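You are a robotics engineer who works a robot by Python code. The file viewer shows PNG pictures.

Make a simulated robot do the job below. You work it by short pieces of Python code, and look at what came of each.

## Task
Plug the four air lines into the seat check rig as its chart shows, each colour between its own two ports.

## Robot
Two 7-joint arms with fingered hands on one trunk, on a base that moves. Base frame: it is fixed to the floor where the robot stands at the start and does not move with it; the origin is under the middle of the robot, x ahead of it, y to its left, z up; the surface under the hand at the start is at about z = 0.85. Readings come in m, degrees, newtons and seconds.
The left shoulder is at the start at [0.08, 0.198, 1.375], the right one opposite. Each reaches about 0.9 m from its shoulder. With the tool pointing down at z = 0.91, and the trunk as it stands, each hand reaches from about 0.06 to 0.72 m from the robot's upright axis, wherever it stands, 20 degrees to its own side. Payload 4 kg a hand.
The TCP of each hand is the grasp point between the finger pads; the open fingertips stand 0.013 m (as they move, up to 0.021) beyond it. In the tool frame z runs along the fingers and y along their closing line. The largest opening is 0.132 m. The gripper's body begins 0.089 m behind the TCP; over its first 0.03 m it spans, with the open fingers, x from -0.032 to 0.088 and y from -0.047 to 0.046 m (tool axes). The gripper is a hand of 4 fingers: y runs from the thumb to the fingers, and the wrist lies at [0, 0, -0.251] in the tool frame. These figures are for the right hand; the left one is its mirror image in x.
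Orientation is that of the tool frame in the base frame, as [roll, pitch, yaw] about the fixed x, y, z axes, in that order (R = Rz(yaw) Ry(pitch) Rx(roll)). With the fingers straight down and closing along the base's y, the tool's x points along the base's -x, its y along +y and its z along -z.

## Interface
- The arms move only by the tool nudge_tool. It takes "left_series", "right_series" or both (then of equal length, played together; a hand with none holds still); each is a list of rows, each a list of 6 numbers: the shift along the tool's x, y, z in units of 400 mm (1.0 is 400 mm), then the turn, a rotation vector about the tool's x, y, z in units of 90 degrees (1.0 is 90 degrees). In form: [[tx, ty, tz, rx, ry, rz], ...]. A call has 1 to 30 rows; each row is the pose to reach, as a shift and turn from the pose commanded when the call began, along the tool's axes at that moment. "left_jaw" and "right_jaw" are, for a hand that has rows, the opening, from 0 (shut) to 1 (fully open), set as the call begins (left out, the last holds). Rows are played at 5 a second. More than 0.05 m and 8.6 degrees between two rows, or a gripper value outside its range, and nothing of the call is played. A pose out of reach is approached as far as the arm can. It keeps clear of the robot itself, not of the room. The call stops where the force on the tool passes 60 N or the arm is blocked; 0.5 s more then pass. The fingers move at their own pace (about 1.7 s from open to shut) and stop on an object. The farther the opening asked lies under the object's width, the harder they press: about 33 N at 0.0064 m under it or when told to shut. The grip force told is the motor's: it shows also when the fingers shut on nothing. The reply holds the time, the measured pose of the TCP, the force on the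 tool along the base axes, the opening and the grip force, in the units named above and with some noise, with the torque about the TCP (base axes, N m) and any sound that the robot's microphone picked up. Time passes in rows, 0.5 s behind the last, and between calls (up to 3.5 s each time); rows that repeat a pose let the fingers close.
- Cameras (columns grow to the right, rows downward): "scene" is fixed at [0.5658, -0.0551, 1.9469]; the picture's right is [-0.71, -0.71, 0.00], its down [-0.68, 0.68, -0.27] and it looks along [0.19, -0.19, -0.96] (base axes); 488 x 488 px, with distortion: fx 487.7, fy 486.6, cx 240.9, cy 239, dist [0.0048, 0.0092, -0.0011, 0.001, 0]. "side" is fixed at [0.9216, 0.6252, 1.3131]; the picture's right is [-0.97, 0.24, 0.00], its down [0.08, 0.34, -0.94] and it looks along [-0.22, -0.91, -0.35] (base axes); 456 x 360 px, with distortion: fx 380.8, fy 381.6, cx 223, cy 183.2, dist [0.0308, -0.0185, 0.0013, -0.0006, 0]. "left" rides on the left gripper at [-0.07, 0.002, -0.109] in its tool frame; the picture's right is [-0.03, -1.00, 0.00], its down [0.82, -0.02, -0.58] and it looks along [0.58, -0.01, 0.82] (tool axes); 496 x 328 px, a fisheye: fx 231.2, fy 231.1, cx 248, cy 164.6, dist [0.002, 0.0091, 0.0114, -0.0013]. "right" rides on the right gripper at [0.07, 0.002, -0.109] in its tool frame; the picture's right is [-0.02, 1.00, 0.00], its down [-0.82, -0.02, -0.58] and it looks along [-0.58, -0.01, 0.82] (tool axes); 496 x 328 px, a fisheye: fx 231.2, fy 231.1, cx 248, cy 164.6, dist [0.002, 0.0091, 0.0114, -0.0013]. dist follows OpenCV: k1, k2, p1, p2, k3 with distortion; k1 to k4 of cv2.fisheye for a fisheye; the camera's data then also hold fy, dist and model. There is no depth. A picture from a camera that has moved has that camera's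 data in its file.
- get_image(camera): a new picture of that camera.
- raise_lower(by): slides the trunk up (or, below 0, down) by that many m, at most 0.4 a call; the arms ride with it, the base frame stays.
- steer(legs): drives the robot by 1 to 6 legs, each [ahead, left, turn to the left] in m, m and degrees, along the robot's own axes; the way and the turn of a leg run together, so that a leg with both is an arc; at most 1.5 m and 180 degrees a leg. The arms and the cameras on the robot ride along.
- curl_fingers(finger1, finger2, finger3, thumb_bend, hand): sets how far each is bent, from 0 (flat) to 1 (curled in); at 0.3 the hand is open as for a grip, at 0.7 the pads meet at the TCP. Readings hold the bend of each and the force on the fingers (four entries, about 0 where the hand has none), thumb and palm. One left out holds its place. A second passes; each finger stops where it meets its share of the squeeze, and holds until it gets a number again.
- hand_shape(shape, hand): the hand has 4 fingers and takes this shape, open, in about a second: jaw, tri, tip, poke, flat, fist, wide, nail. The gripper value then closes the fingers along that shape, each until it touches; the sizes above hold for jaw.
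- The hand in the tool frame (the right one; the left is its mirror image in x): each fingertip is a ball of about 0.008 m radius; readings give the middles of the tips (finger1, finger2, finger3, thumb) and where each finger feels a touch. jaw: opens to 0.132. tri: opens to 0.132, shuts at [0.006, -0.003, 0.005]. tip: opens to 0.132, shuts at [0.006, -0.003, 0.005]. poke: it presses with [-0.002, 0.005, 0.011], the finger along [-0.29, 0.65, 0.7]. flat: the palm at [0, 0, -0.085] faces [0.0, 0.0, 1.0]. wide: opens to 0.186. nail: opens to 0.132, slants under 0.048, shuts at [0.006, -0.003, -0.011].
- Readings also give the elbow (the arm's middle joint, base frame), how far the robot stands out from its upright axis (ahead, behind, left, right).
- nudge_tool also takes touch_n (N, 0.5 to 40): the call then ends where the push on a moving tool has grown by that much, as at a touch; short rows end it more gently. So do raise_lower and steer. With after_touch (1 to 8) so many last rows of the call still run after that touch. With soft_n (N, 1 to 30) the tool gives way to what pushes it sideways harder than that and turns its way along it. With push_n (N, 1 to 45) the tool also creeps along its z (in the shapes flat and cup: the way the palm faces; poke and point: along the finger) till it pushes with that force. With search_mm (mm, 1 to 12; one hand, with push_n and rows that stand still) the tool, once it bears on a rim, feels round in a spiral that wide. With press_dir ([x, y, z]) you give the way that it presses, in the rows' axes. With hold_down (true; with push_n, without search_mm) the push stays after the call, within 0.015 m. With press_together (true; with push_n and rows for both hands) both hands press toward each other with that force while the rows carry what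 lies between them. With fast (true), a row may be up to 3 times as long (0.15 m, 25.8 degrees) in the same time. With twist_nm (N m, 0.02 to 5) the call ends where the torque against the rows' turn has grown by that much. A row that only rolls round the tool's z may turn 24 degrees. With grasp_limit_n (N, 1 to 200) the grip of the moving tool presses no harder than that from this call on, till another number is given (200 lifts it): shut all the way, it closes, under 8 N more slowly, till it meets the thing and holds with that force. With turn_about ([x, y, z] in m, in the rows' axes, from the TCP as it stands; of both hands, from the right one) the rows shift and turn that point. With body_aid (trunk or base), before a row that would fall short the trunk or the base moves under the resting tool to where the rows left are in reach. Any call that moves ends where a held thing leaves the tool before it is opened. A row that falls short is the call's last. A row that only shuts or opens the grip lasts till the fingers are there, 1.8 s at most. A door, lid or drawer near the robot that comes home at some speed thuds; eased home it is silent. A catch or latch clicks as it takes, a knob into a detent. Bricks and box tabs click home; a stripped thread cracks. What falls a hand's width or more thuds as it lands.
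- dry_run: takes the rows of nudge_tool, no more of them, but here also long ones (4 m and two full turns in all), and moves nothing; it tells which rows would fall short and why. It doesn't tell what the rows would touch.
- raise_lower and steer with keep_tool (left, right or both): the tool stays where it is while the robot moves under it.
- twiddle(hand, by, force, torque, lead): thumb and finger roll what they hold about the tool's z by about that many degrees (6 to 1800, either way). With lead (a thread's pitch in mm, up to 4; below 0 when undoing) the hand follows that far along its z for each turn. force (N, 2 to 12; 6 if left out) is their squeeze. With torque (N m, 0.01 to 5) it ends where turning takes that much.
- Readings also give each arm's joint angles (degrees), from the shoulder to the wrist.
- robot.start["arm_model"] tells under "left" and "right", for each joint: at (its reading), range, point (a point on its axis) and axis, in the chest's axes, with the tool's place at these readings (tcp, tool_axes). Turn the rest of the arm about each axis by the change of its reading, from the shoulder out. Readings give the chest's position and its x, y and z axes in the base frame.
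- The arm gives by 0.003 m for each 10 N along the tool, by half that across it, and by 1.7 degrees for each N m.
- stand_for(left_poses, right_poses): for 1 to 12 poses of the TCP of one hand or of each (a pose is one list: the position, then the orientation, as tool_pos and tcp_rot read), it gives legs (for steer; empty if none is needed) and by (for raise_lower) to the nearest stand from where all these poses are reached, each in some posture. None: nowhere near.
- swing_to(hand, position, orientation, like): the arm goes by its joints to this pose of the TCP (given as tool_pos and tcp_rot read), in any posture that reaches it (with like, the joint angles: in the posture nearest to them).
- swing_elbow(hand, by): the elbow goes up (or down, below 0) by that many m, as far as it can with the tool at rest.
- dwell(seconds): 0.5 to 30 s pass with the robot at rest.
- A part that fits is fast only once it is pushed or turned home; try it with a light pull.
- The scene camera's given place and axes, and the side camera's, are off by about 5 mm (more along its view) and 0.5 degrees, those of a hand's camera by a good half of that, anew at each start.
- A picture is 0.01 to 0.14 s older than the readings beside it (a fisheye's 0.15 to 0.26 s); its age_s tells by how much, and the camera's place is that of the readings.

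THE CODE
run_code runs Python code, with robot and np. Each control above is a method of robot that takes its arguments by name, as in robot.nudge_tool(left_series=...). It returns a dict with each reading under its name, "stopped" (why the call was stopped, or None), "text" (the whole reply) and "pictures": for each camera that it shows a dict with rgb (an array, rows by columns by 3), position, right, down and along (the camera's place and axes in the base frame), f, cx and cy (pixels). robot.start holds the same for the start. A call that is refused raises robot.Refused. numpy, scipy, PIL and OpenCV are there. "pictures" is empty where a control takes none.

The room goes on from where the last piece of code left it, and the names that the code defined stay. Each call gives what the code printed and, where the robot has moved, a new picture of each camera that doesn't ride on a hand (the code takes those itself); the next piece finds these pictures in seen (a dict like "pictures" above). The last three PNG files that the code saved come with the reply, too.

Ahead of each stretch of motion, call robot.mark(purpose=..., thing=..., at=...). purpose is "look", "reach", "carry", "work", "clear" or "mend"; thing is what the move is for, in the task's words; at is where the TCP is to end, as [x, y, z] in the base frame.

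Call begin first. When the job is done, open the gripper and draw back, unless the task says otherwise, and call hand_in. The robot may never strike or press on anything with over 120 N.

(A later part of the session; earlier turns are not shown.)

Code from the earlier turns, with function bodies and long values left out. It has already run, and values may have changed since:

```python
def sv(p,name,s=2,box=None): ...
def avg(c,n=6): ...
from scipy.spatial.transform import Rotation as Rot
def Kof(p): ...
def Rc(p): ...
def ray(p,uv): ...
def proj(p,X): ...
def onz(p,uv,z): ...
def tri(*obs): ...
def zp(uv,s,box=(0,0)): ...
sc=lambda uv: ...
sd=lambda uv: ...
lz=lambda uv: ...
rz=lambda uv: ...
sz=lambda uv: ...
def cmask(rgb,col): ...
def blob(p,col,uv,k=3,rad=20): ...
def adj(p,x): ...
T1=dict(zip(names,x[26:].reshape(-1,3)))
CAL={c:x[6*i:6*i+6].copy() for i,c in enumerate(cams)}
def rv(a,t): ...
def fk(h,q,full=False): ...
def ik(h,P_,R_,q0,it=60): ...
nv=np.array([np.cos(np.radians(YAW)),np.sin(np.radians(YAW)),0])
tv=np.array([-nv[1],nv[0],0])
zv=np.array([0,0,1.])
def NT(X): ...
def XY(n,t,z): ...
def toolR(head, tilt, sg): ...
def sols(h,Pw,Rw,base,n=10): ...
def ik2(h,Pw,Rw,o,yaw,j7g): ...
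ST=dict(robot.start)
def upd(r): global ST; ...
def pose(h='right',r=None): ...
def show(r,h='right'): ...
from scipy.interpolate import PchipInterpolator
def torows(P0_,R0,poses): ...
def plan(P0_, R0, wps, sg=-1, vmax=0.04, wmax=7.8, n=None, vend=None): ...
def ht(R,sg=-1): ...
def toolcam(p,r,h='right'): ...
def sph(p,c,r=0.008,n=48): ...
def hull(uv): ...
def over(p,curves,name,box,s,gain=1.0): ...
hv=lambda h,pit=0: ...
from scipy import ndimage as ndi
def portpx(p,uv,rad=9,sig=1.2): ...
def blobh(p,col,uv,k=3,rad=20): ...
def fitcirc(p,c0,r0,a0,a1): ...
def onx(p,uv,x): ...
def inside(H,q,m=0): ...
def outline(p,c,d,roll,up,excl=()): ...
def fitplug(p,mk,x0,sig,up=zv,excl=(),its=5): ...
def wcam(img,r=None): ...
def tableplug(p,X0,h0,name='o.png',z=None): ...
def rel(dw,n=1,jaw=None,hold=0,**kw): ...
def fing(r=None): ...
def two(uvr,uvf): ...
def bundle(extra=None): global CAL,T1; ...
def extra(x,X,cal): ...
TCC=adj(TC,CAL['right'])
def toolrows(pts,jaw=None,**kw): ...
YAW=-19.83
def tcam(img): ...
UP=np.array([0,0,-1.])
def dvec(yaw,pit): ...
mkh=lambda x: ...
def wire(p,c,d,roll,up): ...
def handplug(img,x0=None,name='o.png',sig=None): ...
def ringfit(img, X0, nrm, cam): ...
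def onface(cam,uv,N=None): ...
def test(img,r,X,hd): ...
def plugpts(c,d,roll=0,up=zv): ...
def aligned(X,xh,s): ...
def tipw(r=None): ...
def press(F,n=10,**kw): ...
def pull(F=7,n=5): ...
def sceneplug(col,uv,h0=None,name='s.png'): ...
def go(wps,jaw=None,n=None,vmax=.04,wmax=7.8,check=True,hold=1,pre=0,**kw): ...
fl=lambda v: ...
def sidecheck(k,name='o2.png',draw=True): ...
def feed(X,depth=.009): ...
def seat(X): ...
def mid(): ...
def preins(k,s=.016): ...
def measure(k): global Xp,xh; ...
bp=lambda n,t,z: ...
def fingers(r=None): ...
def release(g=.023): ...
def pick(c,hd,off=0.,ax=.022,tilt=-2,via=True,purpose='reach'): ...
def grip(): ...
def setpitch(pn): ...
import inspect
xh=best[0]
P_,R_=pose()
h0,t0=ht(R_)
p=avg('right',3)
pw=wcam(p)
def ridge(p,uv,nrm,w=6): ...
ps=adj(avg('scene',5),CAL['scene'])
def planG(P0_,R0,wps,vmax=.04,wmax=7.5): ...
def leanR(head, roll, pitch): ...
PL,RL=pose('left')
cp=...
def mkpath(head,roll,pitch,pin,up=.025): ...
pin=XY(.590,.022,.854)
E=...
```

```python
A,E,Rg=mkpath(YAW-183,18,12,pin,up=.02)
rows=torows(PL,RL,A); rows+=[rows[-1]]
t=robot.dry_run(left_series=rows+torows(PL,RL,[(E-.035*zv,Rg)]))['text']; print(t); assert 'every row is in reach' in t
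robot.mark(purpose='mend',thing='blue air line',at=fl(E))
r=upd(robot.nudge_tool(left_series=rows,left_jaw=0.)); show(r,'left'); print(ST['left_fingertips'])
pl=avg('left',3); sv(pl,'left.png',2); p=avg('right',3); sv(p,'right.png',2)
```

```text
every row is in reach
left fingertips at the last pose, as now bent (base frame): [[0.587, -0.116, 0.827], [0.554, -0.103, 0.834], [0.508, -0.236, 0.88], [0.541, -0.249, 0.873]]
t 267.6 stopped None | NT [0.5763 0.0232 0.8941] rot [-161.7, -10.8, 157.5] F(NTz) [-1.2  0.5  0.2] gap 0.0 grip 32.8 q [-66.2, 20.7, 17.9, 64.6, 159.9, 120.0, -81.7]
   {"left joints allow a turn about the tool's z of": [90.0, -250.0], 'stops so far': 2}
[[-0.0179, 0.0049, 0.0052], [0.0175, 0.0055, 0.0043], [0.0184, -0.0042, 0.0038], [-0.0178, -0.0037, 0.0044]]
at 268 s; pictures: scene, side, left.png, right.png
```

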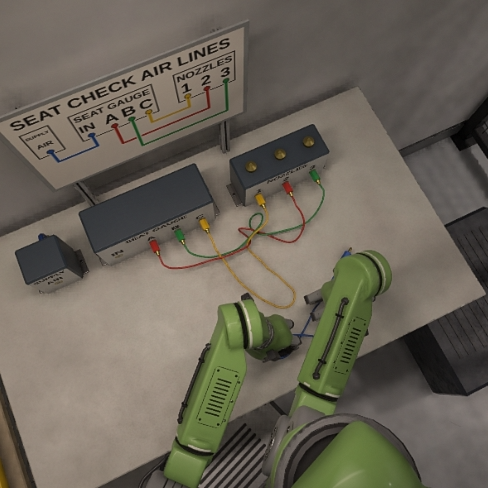

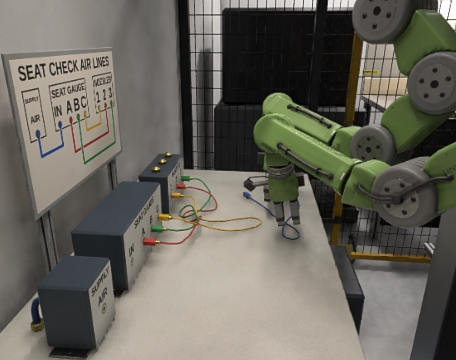

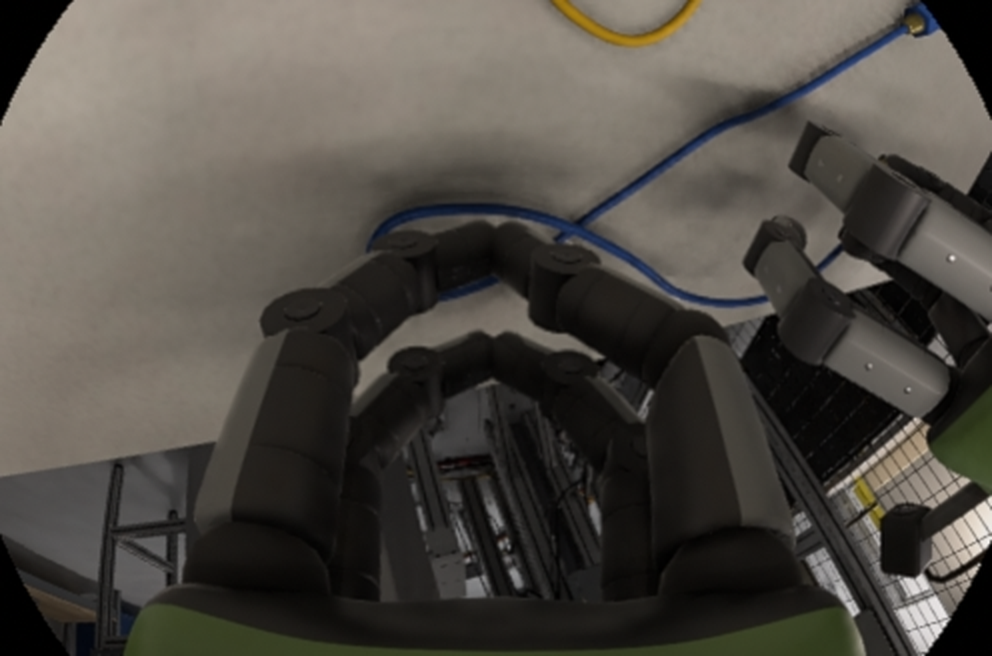

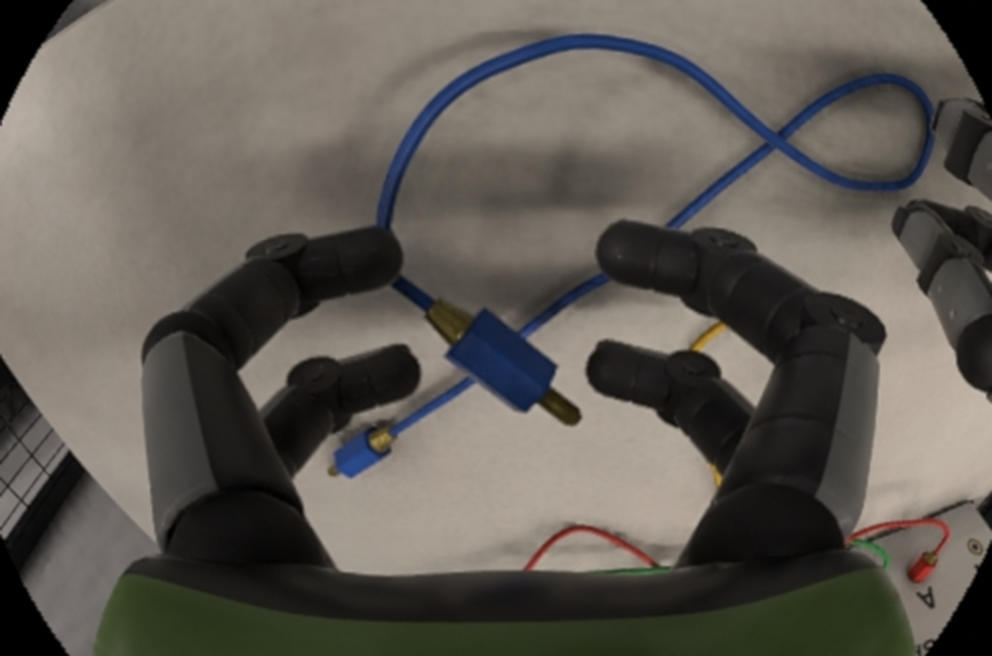

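```python
PL,RL=pose('left')
for q in [(215,105),(230,104),(245,104),(260,106),(275,110)]:
    u=ridge(pl,q,(0,1),5); print(u.round(1),NT(onz(pl,u,.852)),NT(onz(pl,u,.855)))
for t in ST['left_fingertips']: print(NT(PL+RL@np.array(t)), NT(PL+RL@(np.array(t)+[0,0,.0106])))
# triangulate the tube's height from the two hand cameras
pw=wcam(p)
for z in (.852,.855,.858):
    a=np.array([NT(onz(pl,ridge(pl,q,(0,1),5),z)) for q in [(215,105),(230,104),(245,104),(260,106),(275,110)]])
    b=np.array([NT(onz(pw,ridge(p,q,(0,1)),z)) for q in [(400,80),(410,87),(420,91),(430,93),(440,94),(450,92)]])
    print(z,np.interp(.02,a[::-1,1],a[::-1,0]).round(4),np.interp(.02,b[:,1],b[:,0]).round(4))
```

```text
[215.  105.2] [0.5849 0.033  0.852 ] [0.5868 0.0335 0.855 ]
[230.  104.1] [0.584  0.0229 0.852 ] [0.5859 0.0236 0.855 ]
[245.  104.1] [0.5823 0.0124 0.852 ] [0.5842 0.0134 0.855 ]
[260. 106.] [0.5792 0.0013 0.852 ] [0.5812 0.0025 0.855 ]
[275.  110.1] [ 0.5739 -0.0109  0.852 ] [ 0.5761 -0.0093  0.855 ]
[0.5928 0.0254 0.8844] [0.5908 0.0222 0.8745]
[0.5583 0.0279 0.8917] [0.5562 0.0246 0.8818]
[0.5576 0.0188 0.8953] [0.5556 0.0156 0.8854]
[0.593  0.0175 0.8878] [0.591  0.0143 0.8779]
0.852 0.5835 0.5895
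0.855 0.5853 0.5886
0.858 0.5871 0.5877
at 268 s; pictures: none, as the robot has not moved
```

```python
E=PL-.004*nv-.020*zv
robot.mark(purpose='mend',thing='blue air line',at=fl(E-.003*zv))
r=upd(robot.nudge_tool(left_series=torows(PL,RL,[(PL+(E-PL)*a,RL) for a in (.25,.55,.8,1.)]),touch_n=5)); show(r,'left')
PL,RL=pose('left')
r=upd(robot.nudge_tool(left_series=[[0]*6]*7,push_n=25,press_dir=[float(v) for v in RL.T@(-zv)],hold_down=True)); show(r,'left')
print(ST['left_finger forces'],ST['left_fingertips'],r.get('left_touch'))
PL,RL=pose('left')
for t in ST['left_fingertips']: print(NT(PL+RL@np.array(t)))
pl=avg('left',3); sv(pl,'left.png',2); p=avg('right',3); sv(p,'a.png',6,(350,10,496,150))
```

```text
t 268.8 stopped None | NT [0.572  0.0222 0.8725] rot [-161.6, -11.1, 157.5] F(NTz) [-0.2 -0.5  0.9] gap 0.0 grip 32.9 q [-66.6, 20.7, 15.9, 63.6, 162.1, 115.8, -80.1]
   {"left joints allow a turn about the tool's z of": [90.0, -250.0], 'stops so far': 2}
t 270.4 stopped None | NT [0.5724 0.0227 0.8664] rot [-161.2, -10.0, 157.6] F(NTz) [-4.5  9.1 24.8] gap 0.0 grip 32.8 q [-66.8, 20.8, 15.0, 63.3, 163.1, 113.1, -78.9]
   {"left joints allow a turn about the tool's z of": [90.0, -250.0], 'stops so far': 2}
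[0.1, 0.0, 0.0, 0.1, 0.1, 0.0] [[-0.018, 0.0044, 0.0027], [0.0175, 0.0055, 0.0043], [0.0184, -0.0042, 0.0038], [-0.0184, -0.0049, 0.0043]] None
[0.5895 0.0252 0.8594]
[0.5543 0.0273 0.8637]
[0.5536 0.0183 0.8674]
[0.5898 0.0159 0.8608]
at 270 s; pictures: scene, side, left.png, a.png
```

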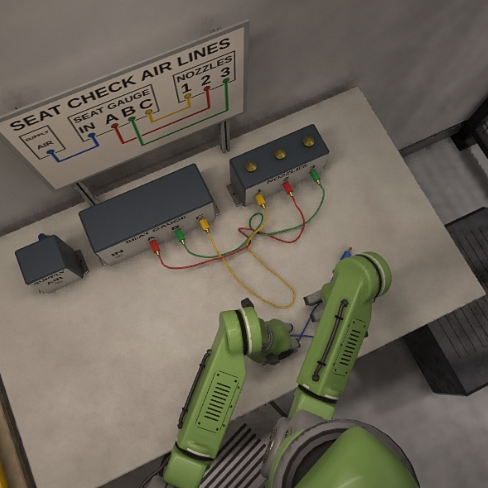

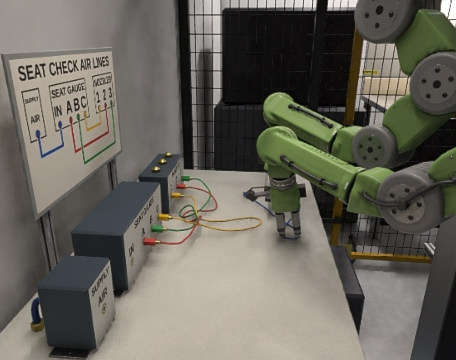

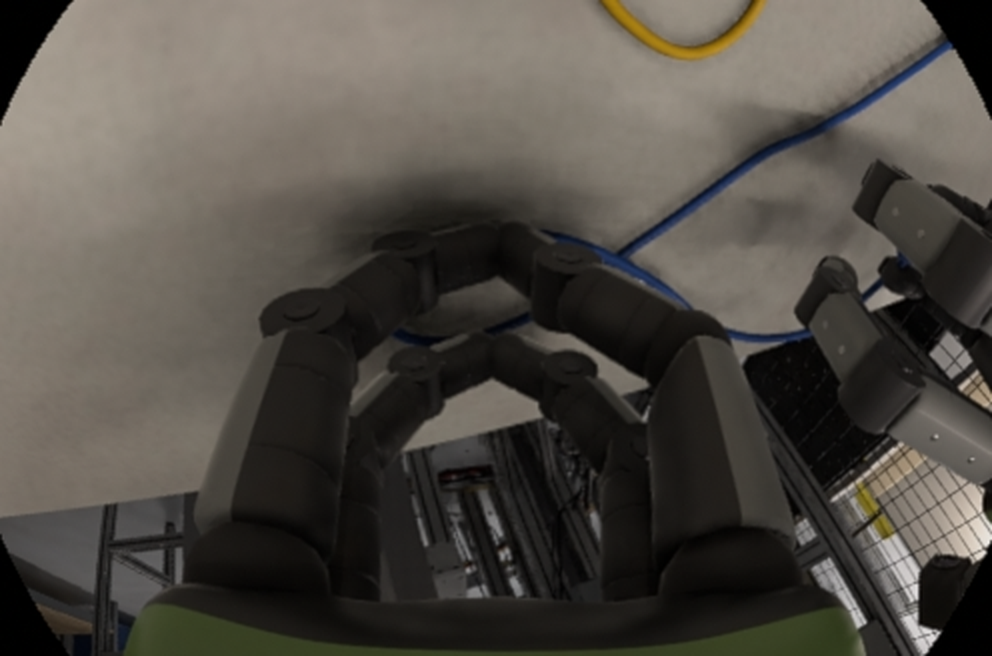

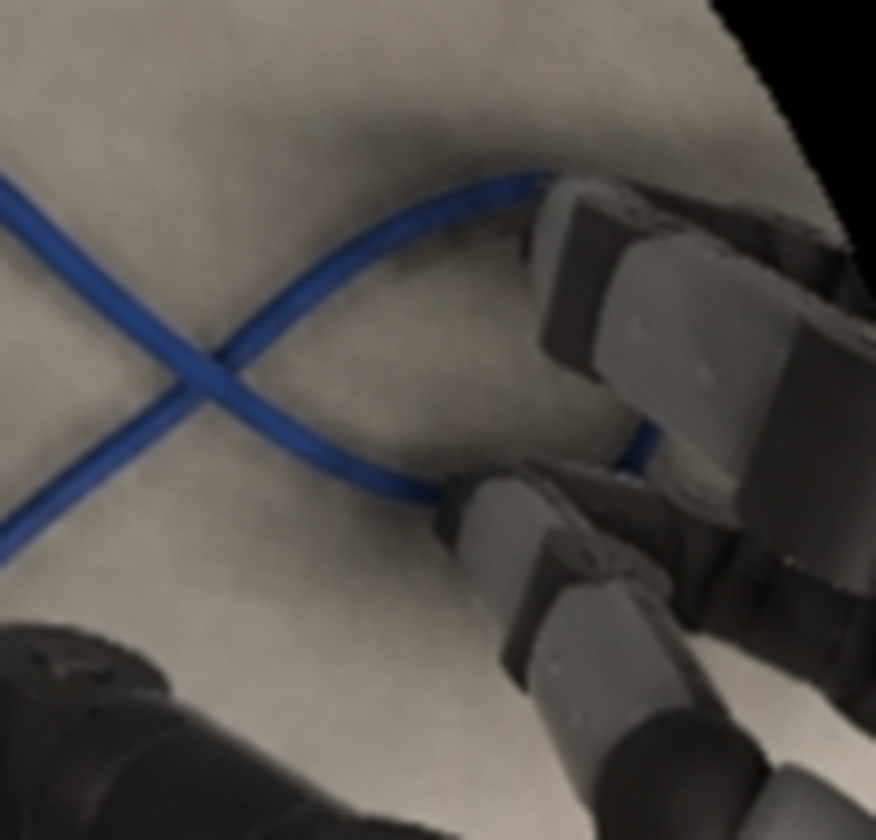

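```python
P_,R_=pose()
E=P_-.09*tv-.010*zv
robot.mark(purpose='mend',thing='blue air line',at=fl(E))
A=[(P_-.005*i*tv-.010*zv*min(1,i/6),R_) for i in range(1,19)]
rows=torows(P_,R_,A); print(robot.dry_run(right_series=rows)['text'].split('\n')[0])
r=upd(robot.nudge_tool(right_series=rows,touch_n=24)); show(r); show(r,'left'); fing()
p=avg('right',1); p=avg('right',2); sv(p,'right.png',2); pl=avg('left',2); sv(pl,'left.png',2)
```

```text
every row is in reach
t 275.0 stopped None | NT [ 0.603  -0.2123  0.874 ] rot [-179.7, -2.0, 153.1] F(NTz) [-0.2  0.8 -0.2] gap 0.0477 grip 0.0 q [76.5, -28.5, 68.0, 61.8, 44.0, -128.1, -94.2]
   {"right joints allow a turn about the tool's z of": [270.0, -90.0], 'stops so far': 2}
t 275.0 stopped None | NT [0.574  0.0175 0.8657] rot [-160.5, -9.7, 157.1] F(NTz) [-3.6 -1.9 25.7] gap 0.0 grip 32.7 q [-66.8, 21.6, 13.8, 64.2, 163.7, 112.8, -79.3]
   {"right joints allow a turn about the tool's z of": [270.0, -90.0], 'stops so far': 2}
{'torque': [0.01, 0.0, -0.01], 'finger_gap': 0.0477, 'bend': [0.6, 0.59, 0.6, 0.41], 'finger forces': [0.0, 0.0, 0.0, 0.0, 0.0, 0.0], 'fingertips': [[0.0177, 0.0316, -0.0113], [-0.0173, 0.0314, -0.011], [-0.0183, -0.031, -0.0112], [0.0181, -0.0317, -0.0109]], 'touch': [None, [-0.0229, 0.0035, 0.0084], [-0.0147, -0.0147, 0.0061], None]}
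at 275 s; pictures: scene, side, right.png, left.png
```

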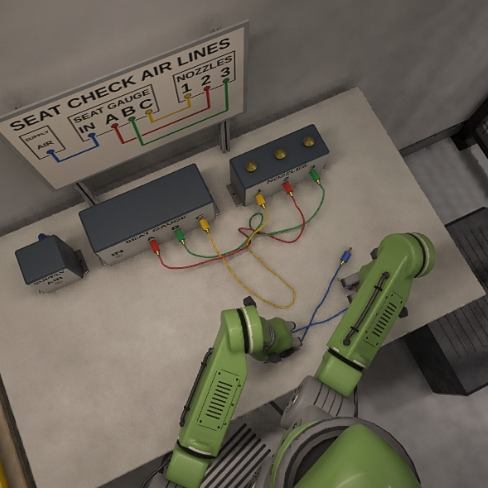

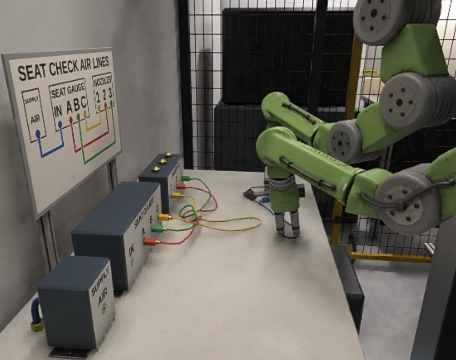

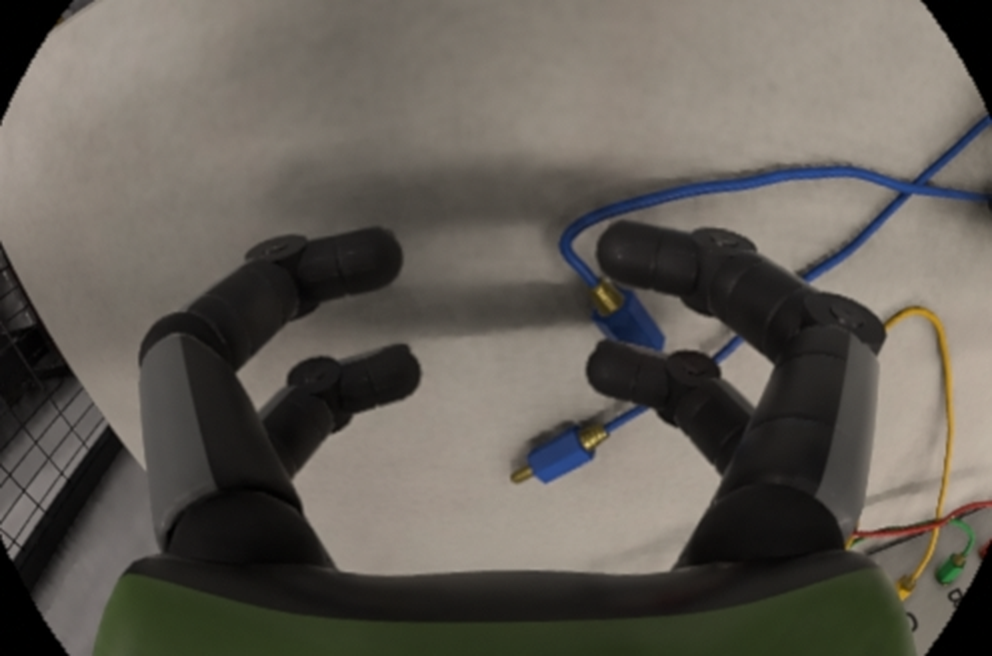

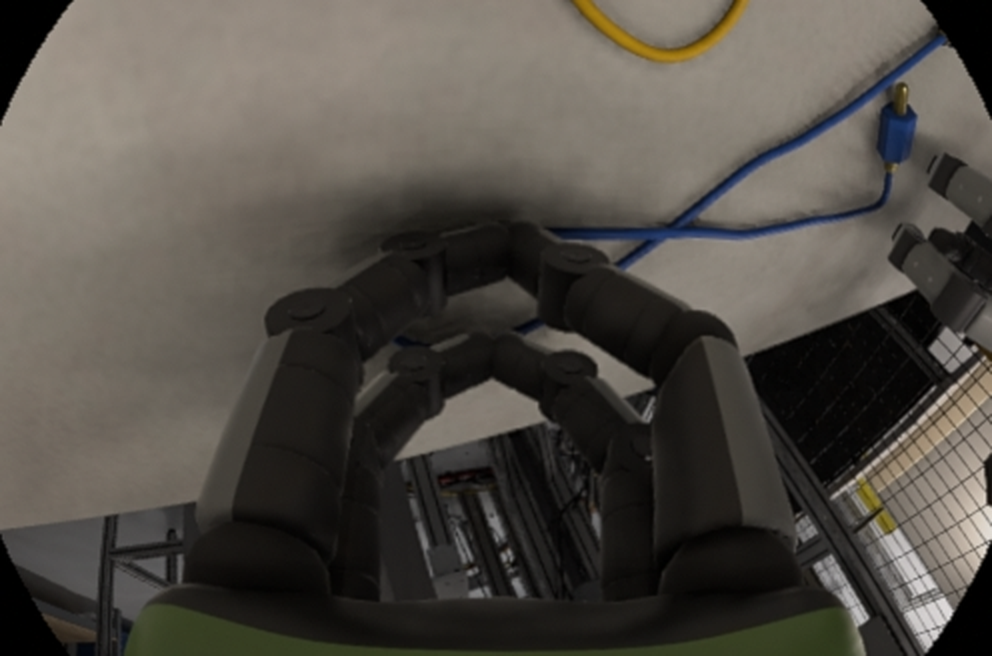

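```python
PL,RL=pose('left')
robot.mark(purpose='clear',thing='blue air line',at=fl(PL+.035*zv))
r=upd(robot.nudge_tool(left_series=torows(PL,RL,[(PL+a*zv,RL) for a in (.008,.018,.030,.040)]))); show(r,'left')
pl=avg('left',1); pl=avg('left',2); sv(pl,'left.png',2); p=avg('right',3); sv(p,'right.png',2)
```

```text
t 276.3 stopped None | NT [0.5733 0.0222 0.8927] rot [-161.6, -10.9, 157.5] F(NTz) [-0.   0.1  0.2] gap 0.0 grip 32.9 q [-66.6, 20.5, 17.4, 66.1, 159.4, 121.0, -81.7]
   {"left joints allow a turn about the tool's z of": [90.0, -250.0], 'stops so far': 2}
at 276 s; pictures: scene, side, left.png, right.png
```

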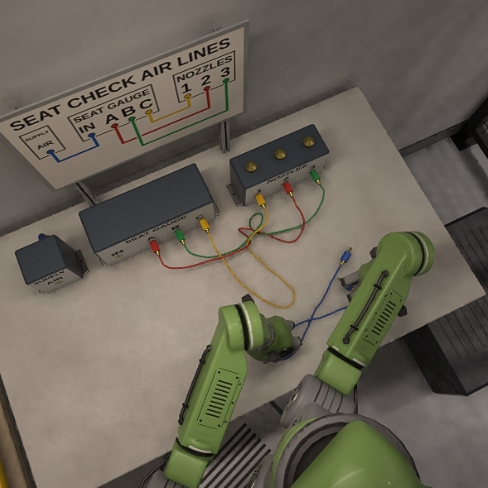

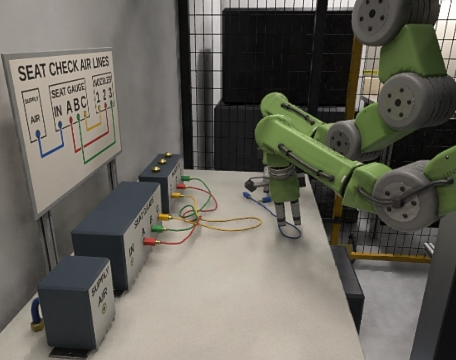

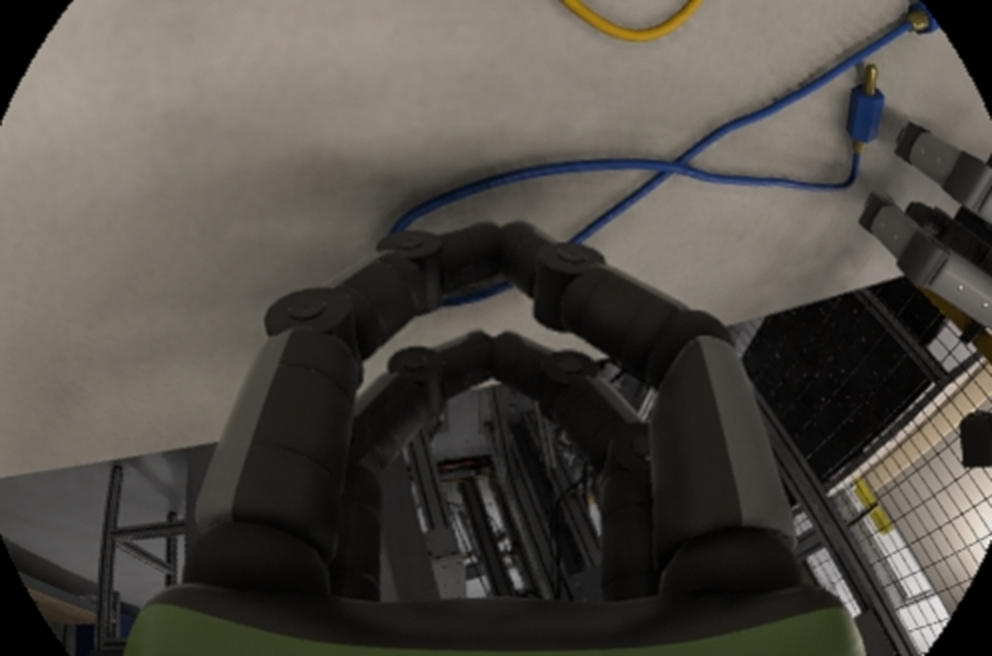

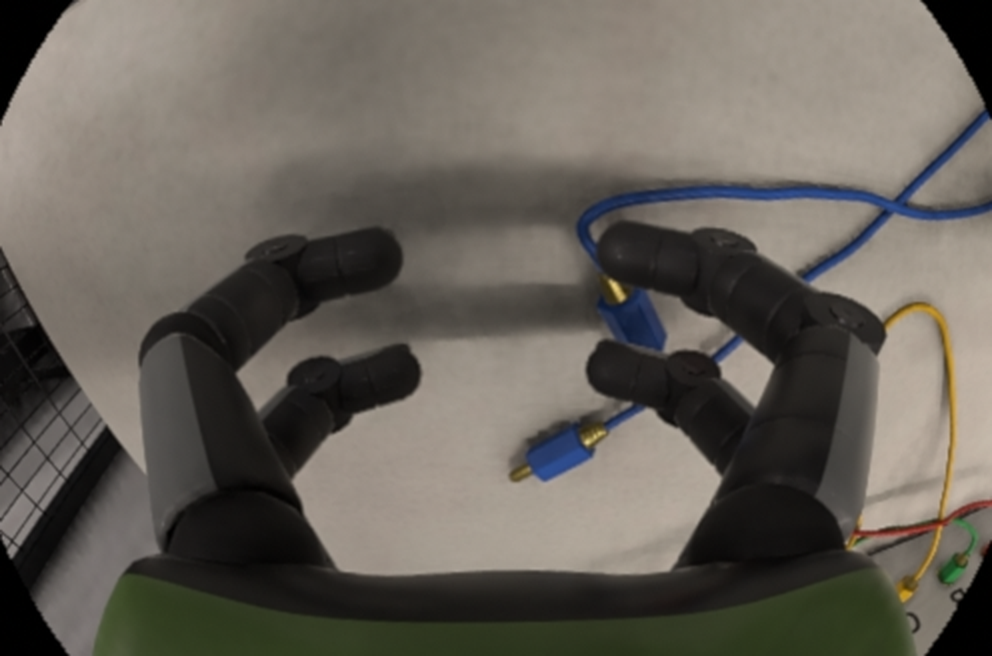

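```python
pw=wcam(p)
X0=onz(pw,np.array([316.,159.]),.857); print(NT(X0),NT(onz(pl,np.array([433.,56.]),.857)))
a=onz(pw,np.array([303.,138.]),.857); print('cone end',NT(a),'nose',NT(onz(pl,np.array([435.5,33.]),.857)),'cone',NT(onz(pl,np.array([429.,75.]),.857)))
d=X0-a; h1=np.degrees(np.arctan2(d[1],d[0])); print(h1)
c,hd=tableplug(pw,X0,h1,z=.857)
for q in [(292,118),(292,110),(300,103),(320,99),(350,96),(400,97)]: print(q,NT(onz(pw,np.array(q,float),.853)))
```

```text
[ 0.6264 -0.1738  0.857 ] [ 0.6262 -0.1755  0.857 ]
cone end [ 0.6102 -0.182   0.857 ] nose [ 0.6489 -0.1637  0.857 ] cone [ 0.605  -0.1836  0.857 ]
6.958497614052309
plug [ 0.6274 -0.1736  0.857 ] head 2.8 sd [0.0002 0.0001 0.4009] 37 0.18
(292, 118) [ 0.5981 -0.1874  0.853 ]
(292, 110) [ 0.593  -0.1871  0.853 ]
(300, 103) [ 0.5892 -0.1821  0.853 ]
(320, 99) [ 0.5879 -0.1699  0.853 ]
(350, 96) [ 0.5874 -0.1508  0.853 ]
(400, 97) [ 0.5897 -0.1139  0.853 ]
at 276 s; pictures: o.png
```

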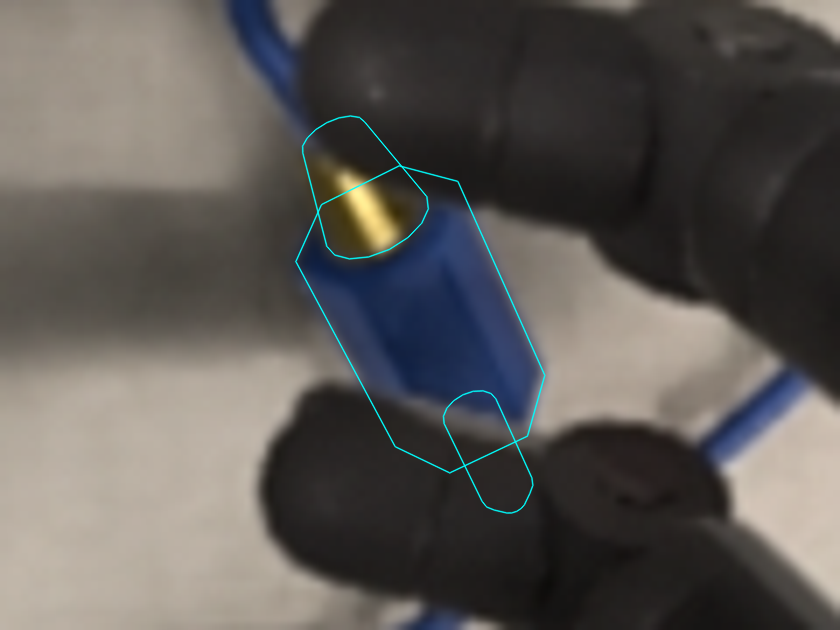

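```python
c=(c+X0)/2; hd=4.
PL,RL=pose('left'); Rp=toolR(-170,0,1); Pp=XY(.52,.70,.98)
e=Rot.from_matrix(Rp@RL.T).as_rotvec(); Ri=lambda a:Rot.from_rotvec(e*a).as_matrix()@RL
AL=planG(PL,RL,[(XY(.66,.16,.945),Ri(.3)),(XY(.71,.42,.98),Ri(.7)),(XY(.62,.64,.98),Ri(.95)),(Pp,Rp)])
P_,R_=pose(); G=c-.022*hv(hd); G[2]=.874
AR=plan(P_,R_,[(G,hd,-3)],n=len(AL))
rl,rr=torows(PL,RL,AL),torows(P_,R_,AR); rl+=[rl[-1]]; rr+=[rr[-1]]
t=robot.dry_run(left_series=rl,right_series=rr)['text']; print(len(rl),t.split('\n')[0]); assert 'every row is in reach' in t
THING='first plug of the blue air line'
robot.mark(purpose='reach',thing=THING,at=fl(G))
r=upd(robot.nudge_tool(left_series=rl,right_series=rr,left_jaw=1.,right_jaw=.025/.132)); show(r); show(r,'left')
p=avg('right',3); c,hd=tableplug(wcam(p),c,hd,z=.857); sv(p,'right.png',2)
```

```text
24 every row is in reach
t 282.1 stopped None | NT [ 0.6049 -0.1821  0.8767] rot [179.8, -3.1, -176.1] F(NTz) [-0.3  0.1  0. ] gap 0.024 grip 0.0 q [72.7, -33.0, 65.5, 70.1, 44.1, -130.0, -120.2]
   {"left joints allow a turn about the tool's z of": [10.0, -350.0], "right joints allow a turn about the tool's z of": [300.0, -60.0], 'stops so far': 2}
t 282.1 stopped None | NT [0.5222 0.6999 0.977 ] rot [-179.9, -0.2, -170.2] F(NTz) [0.2 0.2 0.2] gap 0.1312 grip 0.0 q [24.9, -37.4, 84.5, 66.7, 117.5, 150.9, -167.6]
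   {"left joints allow a turn about the tool's z of": [10.0, -350.0], "right joints allow a turn about the tool's z of": [300.0, -60.0], 'stops so far': 2}
plug [ 0.6278 -0.1735  0.857 ] head 3.5 sd [0.0001 0.     0.1637] 97 0.17
at 282 s; pictures: scene, side, o.png, right.png
```

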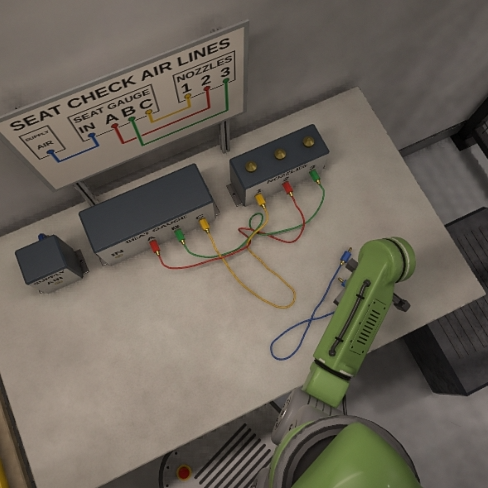

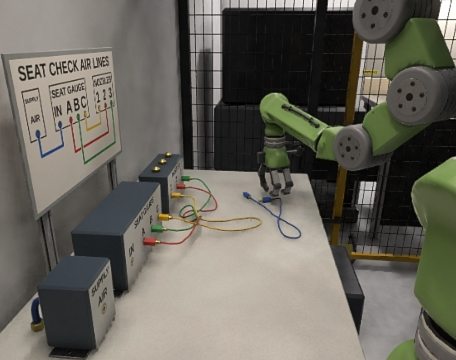

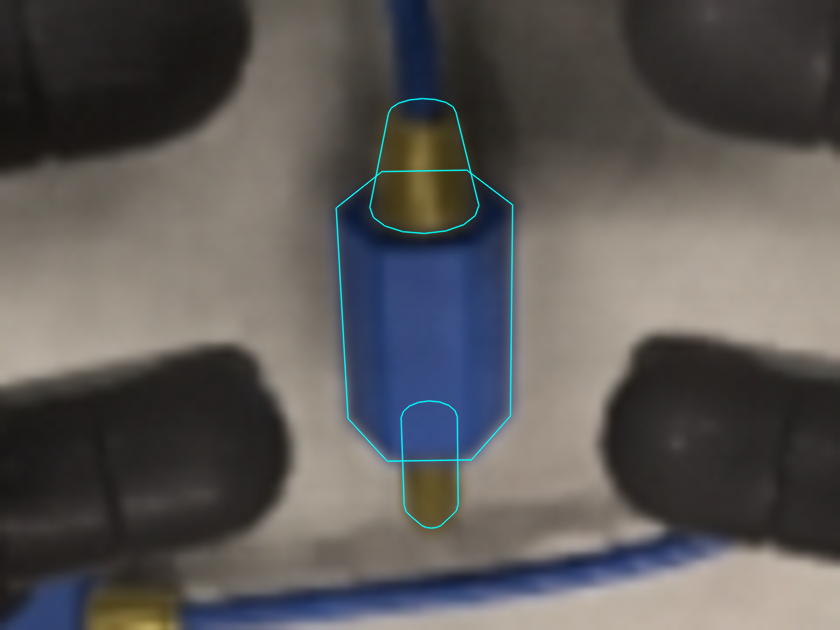

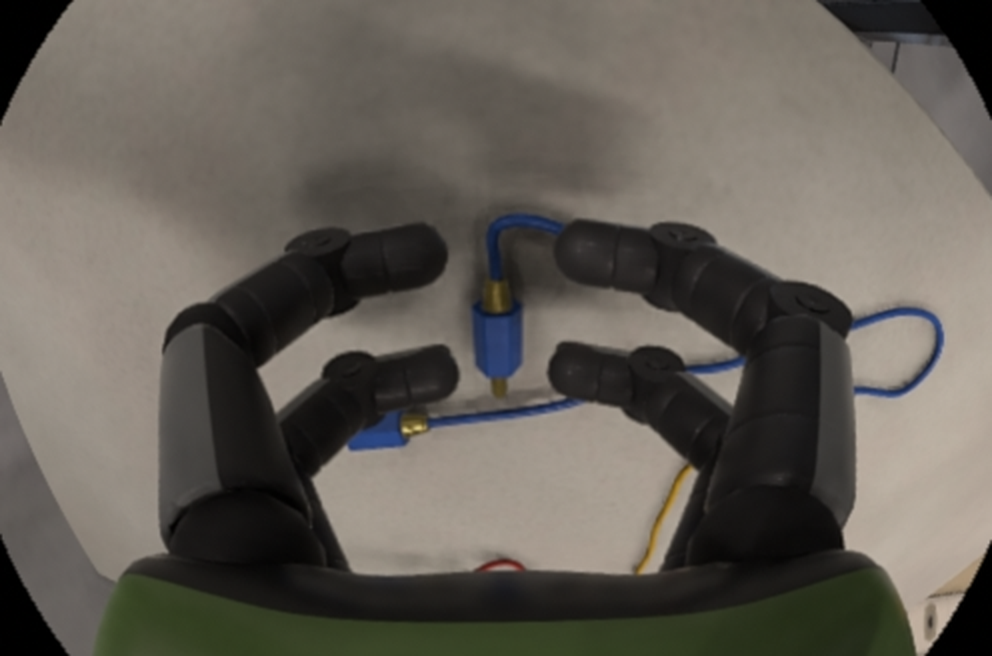

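```python
r=pick(c,hd,tilt=-3.5,via=False)
r=toolrows([(0,0,0)]*4,jaw=.005,push_n=4,grasp_limit_n=5); fing()
p=avg('right',2); sv(p,'right.png',5,(130,90,370,270))
```

```text
4 rows t 283.2 stopped None | NT [ 0.6079 -0.1818  0.8488] rot [-179.9, -3.4, -176.2] F(NTz) [-0.6  0.4  0.6] gap 0.0242 grip 0.1 q [72.0, -30.7, 60.5, 69.3, 39.9, -124.0, -123.1]
   {"right joints allow a turn about the tool's z of": [300.0, -50.0], 'stops so far': 2}
t 283.9 stopped None | NT [ 0.6075 -0.1829  0.8483] rot [-179.9, -3.4, -176.2] F(NTz) [-1.8  0.4  3.4] gap 0.0248 grip 0.1 q [72.0, -30.7, 60.4, 69.3, 39.8, -123.9, -123.2]
   {"right joints allow a turn about the tool's z of": [300.0, -50.0], 'stops so far': 2}
{'torque': [0.05, 0.04, 0.0], 'finger_gap': 0.0248, 'bend': [0.69, 0.68, 0.68, 0.52], 'finger forces': [0.0, 0.8, 0.0, 0.0, 0.0, 0.1], 'fingertips': [[0.018, 0.0198, -0.0115], [-0.0181, 0.0202, -0.0113], [-0.0172, -0.0197, -0.0119], [0.0174, -0.0198, -0.012]], 'touch': [None, [-0.0229, 0.0154, -0.0023], None, None]}
t 285.9 stopped stopped in row 4 (right hand): the held thing left the tool; the commanded pose is now the measured one | NT [ 0.6076 -0.1828  0.848 ] rot [-179.8, -3.3, -176.3] F(NTz) [ 1.1 -0.3  3.1] gap 0.0089 grip 5.0 q [72.1, -30.8, 60.3, 69.5, 39.8, -123.7, -123.3]
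   {"right joints allow a turn about the tool's z of": [300.0, -50.0], 'stops so far': 2, 'stopped in row 4 (right hand)': 'the held thing left the tool; the commanded pose is now the measured one'}
{'torque': [0.0, -0.06, -0.03], 'finger_gap': 0.0089, 'bend': [0.76, 0.72, 0.71, 0.88], 'finger forces': [0.0, 6.8, 7.8, 0.0, 0.0, 0.1], 'fingertips': [[0.0182, 0.0072, -0.0133], [-0.018, 0.0132, -0.0112], [-0.0181, -0.0145, -0.0108], [0.0176, -0.0095, -0.0126]], 'touch': [None, [-0.0191, 0.0086, -0.0104], [-0.0181, -0.0097, -0.0087], None]}
at 286 s; pictures: scene, side, right.png
```

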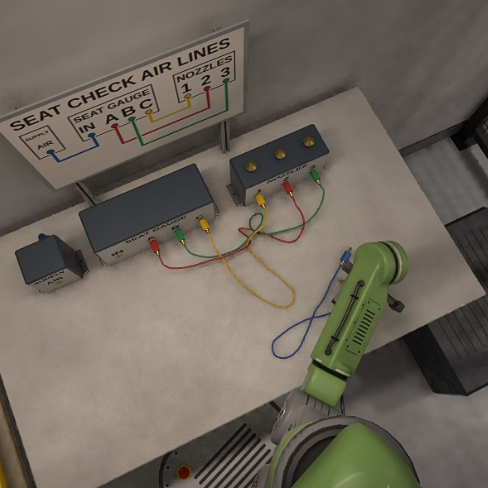

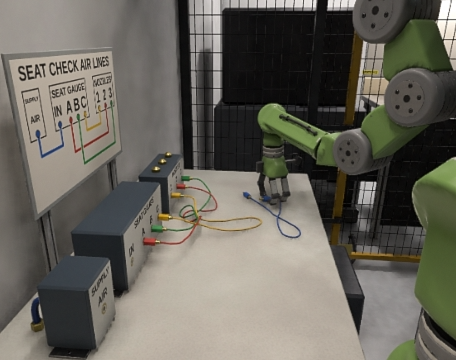

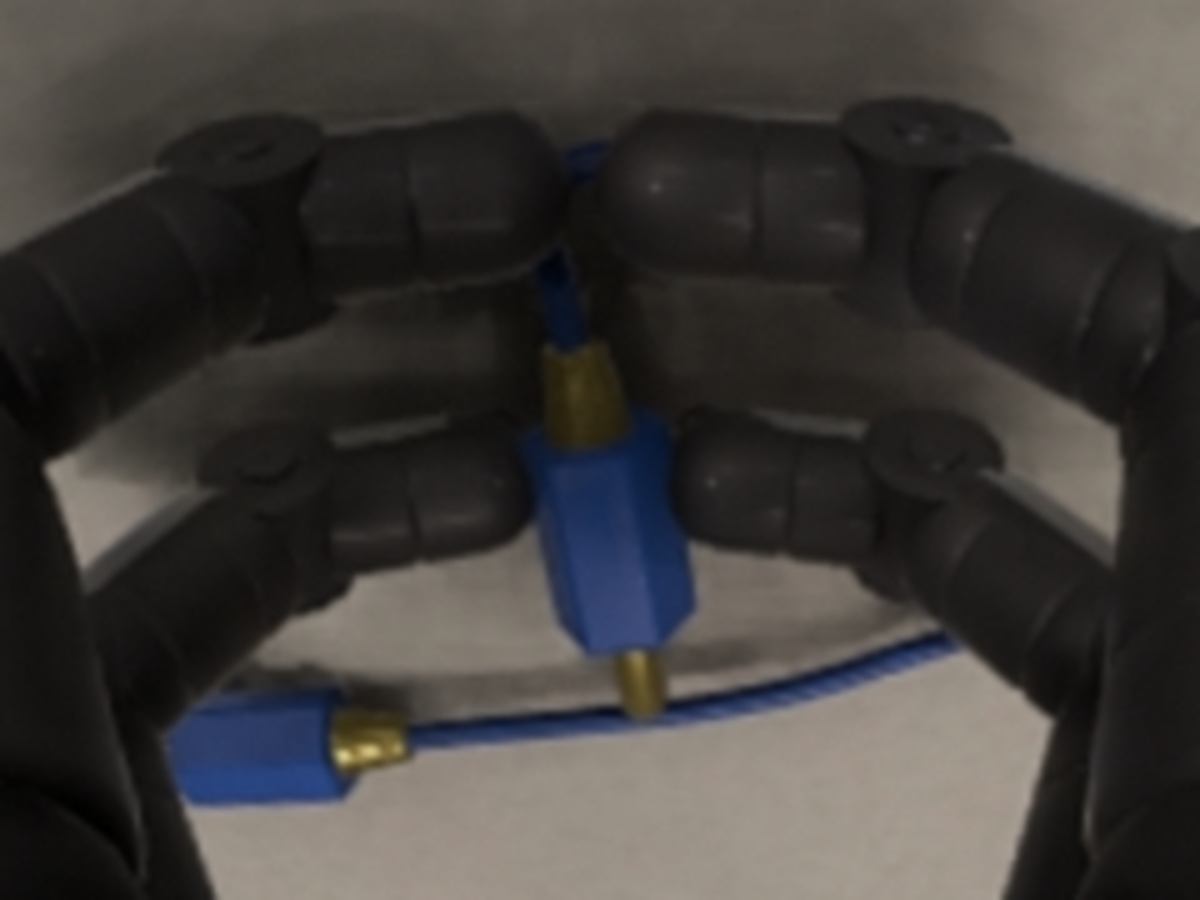

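```python
r=toolrows([(0,0,0)]*5,jaw=.005,push_n=3,grasp_limit_n=200); fing()
p=avg('right',2); sv(p,'right.png',5,(130,90,370,270))
```

```text
t 287.4 stopped None | NT [ 0.6084 -0.1816  0.8495] rot [-179.7, -3.2, -176.3] F(NTz) [ 0.2 -0.8  3.8] gap 0.0059 grip 0.0 q [72.2, -30.9, 60.6, 69.6, 40.1, -124.0, -123.2]
   {"right joints allow a turn about the tool's z of": [300.0, -50.0], 'stops so far': 2}
{'torque': [-0.02, -0.11, -0.03], 'finger_gap': 0.0059, 'bend': [0.73, 0.71, 0.72, 0.59], 'finger forces': [0.0, 7.1, 8.9, 0.0, 0.1, 0.1], 'fingertips': [[0.018, 0.0104, -0.0113], [-0.0182, 0.0144, -0.0092], [-0.0173, -0.0141, -0.0092], [0.0183, -0.0103, -0.0105]], 'touch': [None, [-0.0195, 0.0091, -0.0089], [-0.0189, -0.0081, -0.0072], None]}
at 288 s; pictures: scene, side, right.png
```

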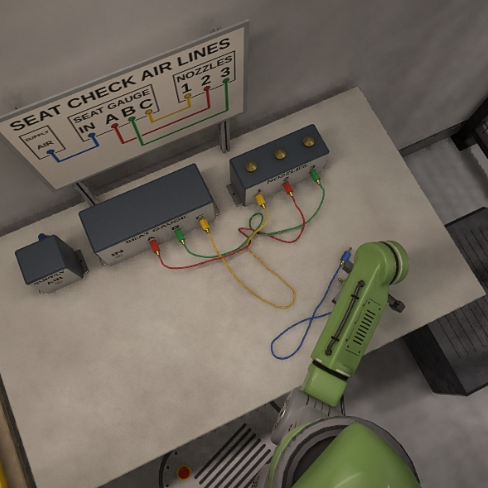

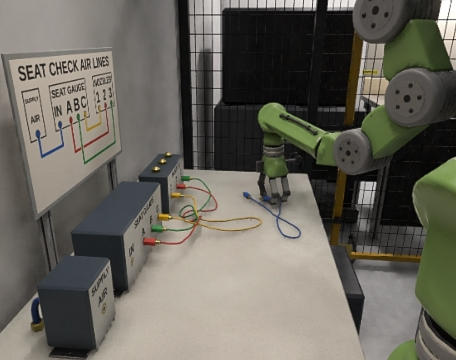

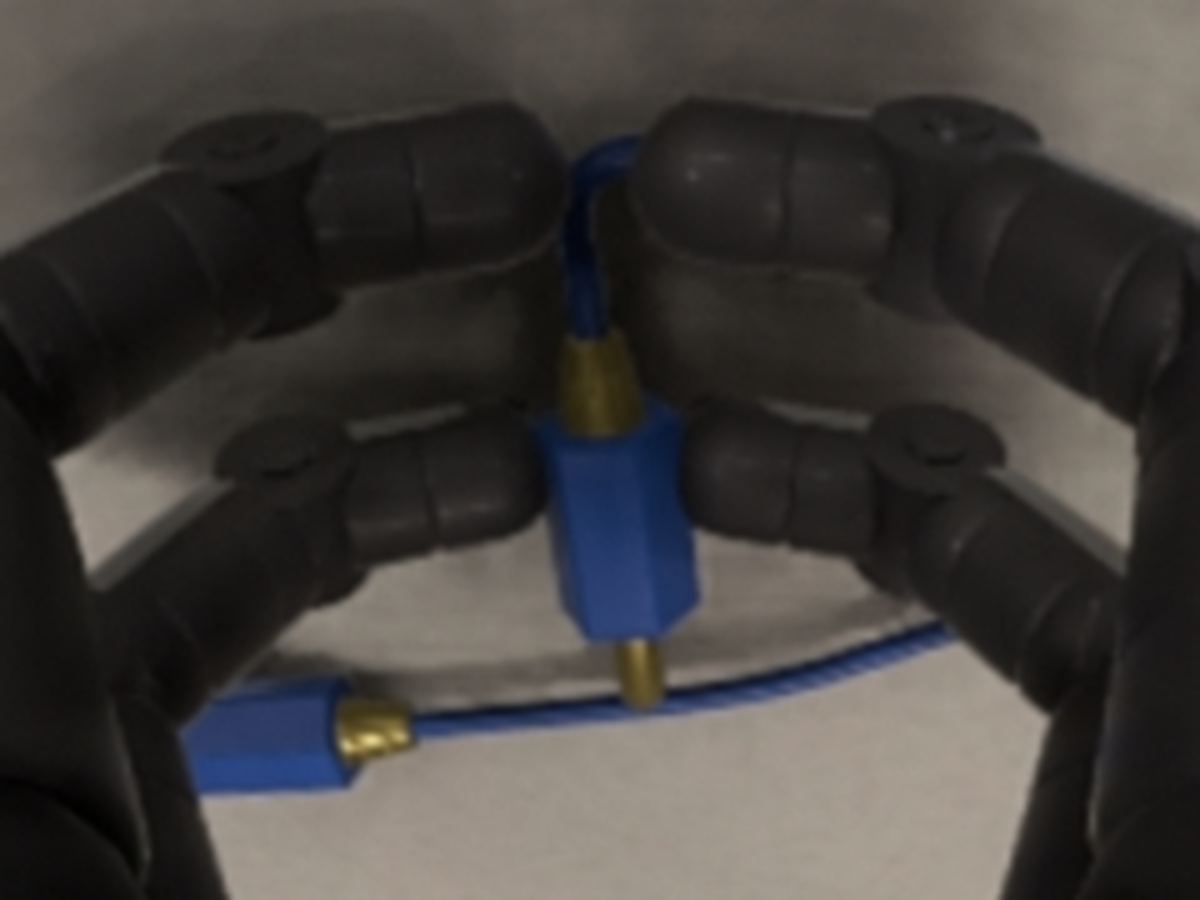

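```python
def inhand(y0=5):
    global xh
    p=avg('right',3); tp=np.array(ST['right_fingertips']); m=mid(); ex=[hull(sph(TCC,t,.008)) for t in tp[1:3]]; best=None
    for roll in (-20,0,20):
        x,sd_,n,e=fitplug(tcam(p),mkh,np.array([-.0225,tp[1:3,1].mean(),m[2],y0,0,roll]),np.array([.003,.002,.0005,6,8,15]),up=UP,excl=ex,its=6)
        if best is None or e/np.sqrt(n)<best[3]/np.sqrt(best[2]): best=(x,sd_,n,e)
    xh=best[0]; print('in hand',xh,best[2],round(best[3],2)); over(p,wire(tcam(p),*mkh(xh),UP),'o.png',(200,145,310,275),7,1.8); return p
p=inhand(); setpitch(3.)
E,hE,tE=aligned(T1['IN'],xh,.018); print(NT(E),hE,tE)
P_,R_=pose(); h0,t0=ht(R_)
robot.mark(purpose='carry',thing=THING,at=fl(E))
r=go([(P_+.018*zv,h0,t0),(XY(.66,-.15,.905),h0-4,t0),(XY(.745,-.04,.94),h0-12,t0),(XY(.785,.12,.945),h0-22,t0),(E-.025*nv+.008*zv-.01*tv,hE+1,tE),(E,hE,tE)],hold=2,vmax=.036); fing()
if r['stopped'] is None: p=measure('IN')
```

```text
in hand [-0.0219  0.001  -0.0114  6.0646 17.2726  6.0215] 89 0.35
[0.8323 0.2677 0.8817] -25.894619775390773 -3.0
21 rows t 293.0 stopped None | NT [0.8307 0.2684 0.8797] rot [-179.8, -3.3, 154.3] F(NTz) [ 0.3 -0.3  0.4] gap 0.0058 grip 0.0 q [-2.6, -3.2, 67.8, 29.0, 41.8, -119.1, -21.2]
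   {"right joints allow a turn about the tool's z of": [200.0, -160.0], 'stops so far': 2}
{'torque': [-0.03, 0.01, -0.01], 'finger_gap': 0.0058, 'bend': [0.74, 0.73, 0.73, 0.59], 'finger forces': [0.0, 21.6, 21.6, 0.0, 0.0, 0.0], 'fingertips': [[0.0184, 0.0109, -0.0111], [-0.0174, 0.0118, -0.0115], [-0.0179, -0.0119, -0.0113], [0.0183, -0.0103, -0.0105]], 'touch': [None, [-0.0185, 0.0086, -0.0119], [-0.0178, -0.0078, -0.0084], None]}
in hand [-0.0242  0.0011 -0.0112  4.3045  8.4063 18.0227] 61 0.3 touch mid [-0.0181  0.0004 -0.0101]
port IN [0.8985 0.2652 0.8955] by ring size [0.8971 0.2653 0.8966] R 0.00907 48 0.1 tip [0.8807 0.2664 0.8917]
at 293 s; pictures: scene, side, o.png, right.png, o2.png
```

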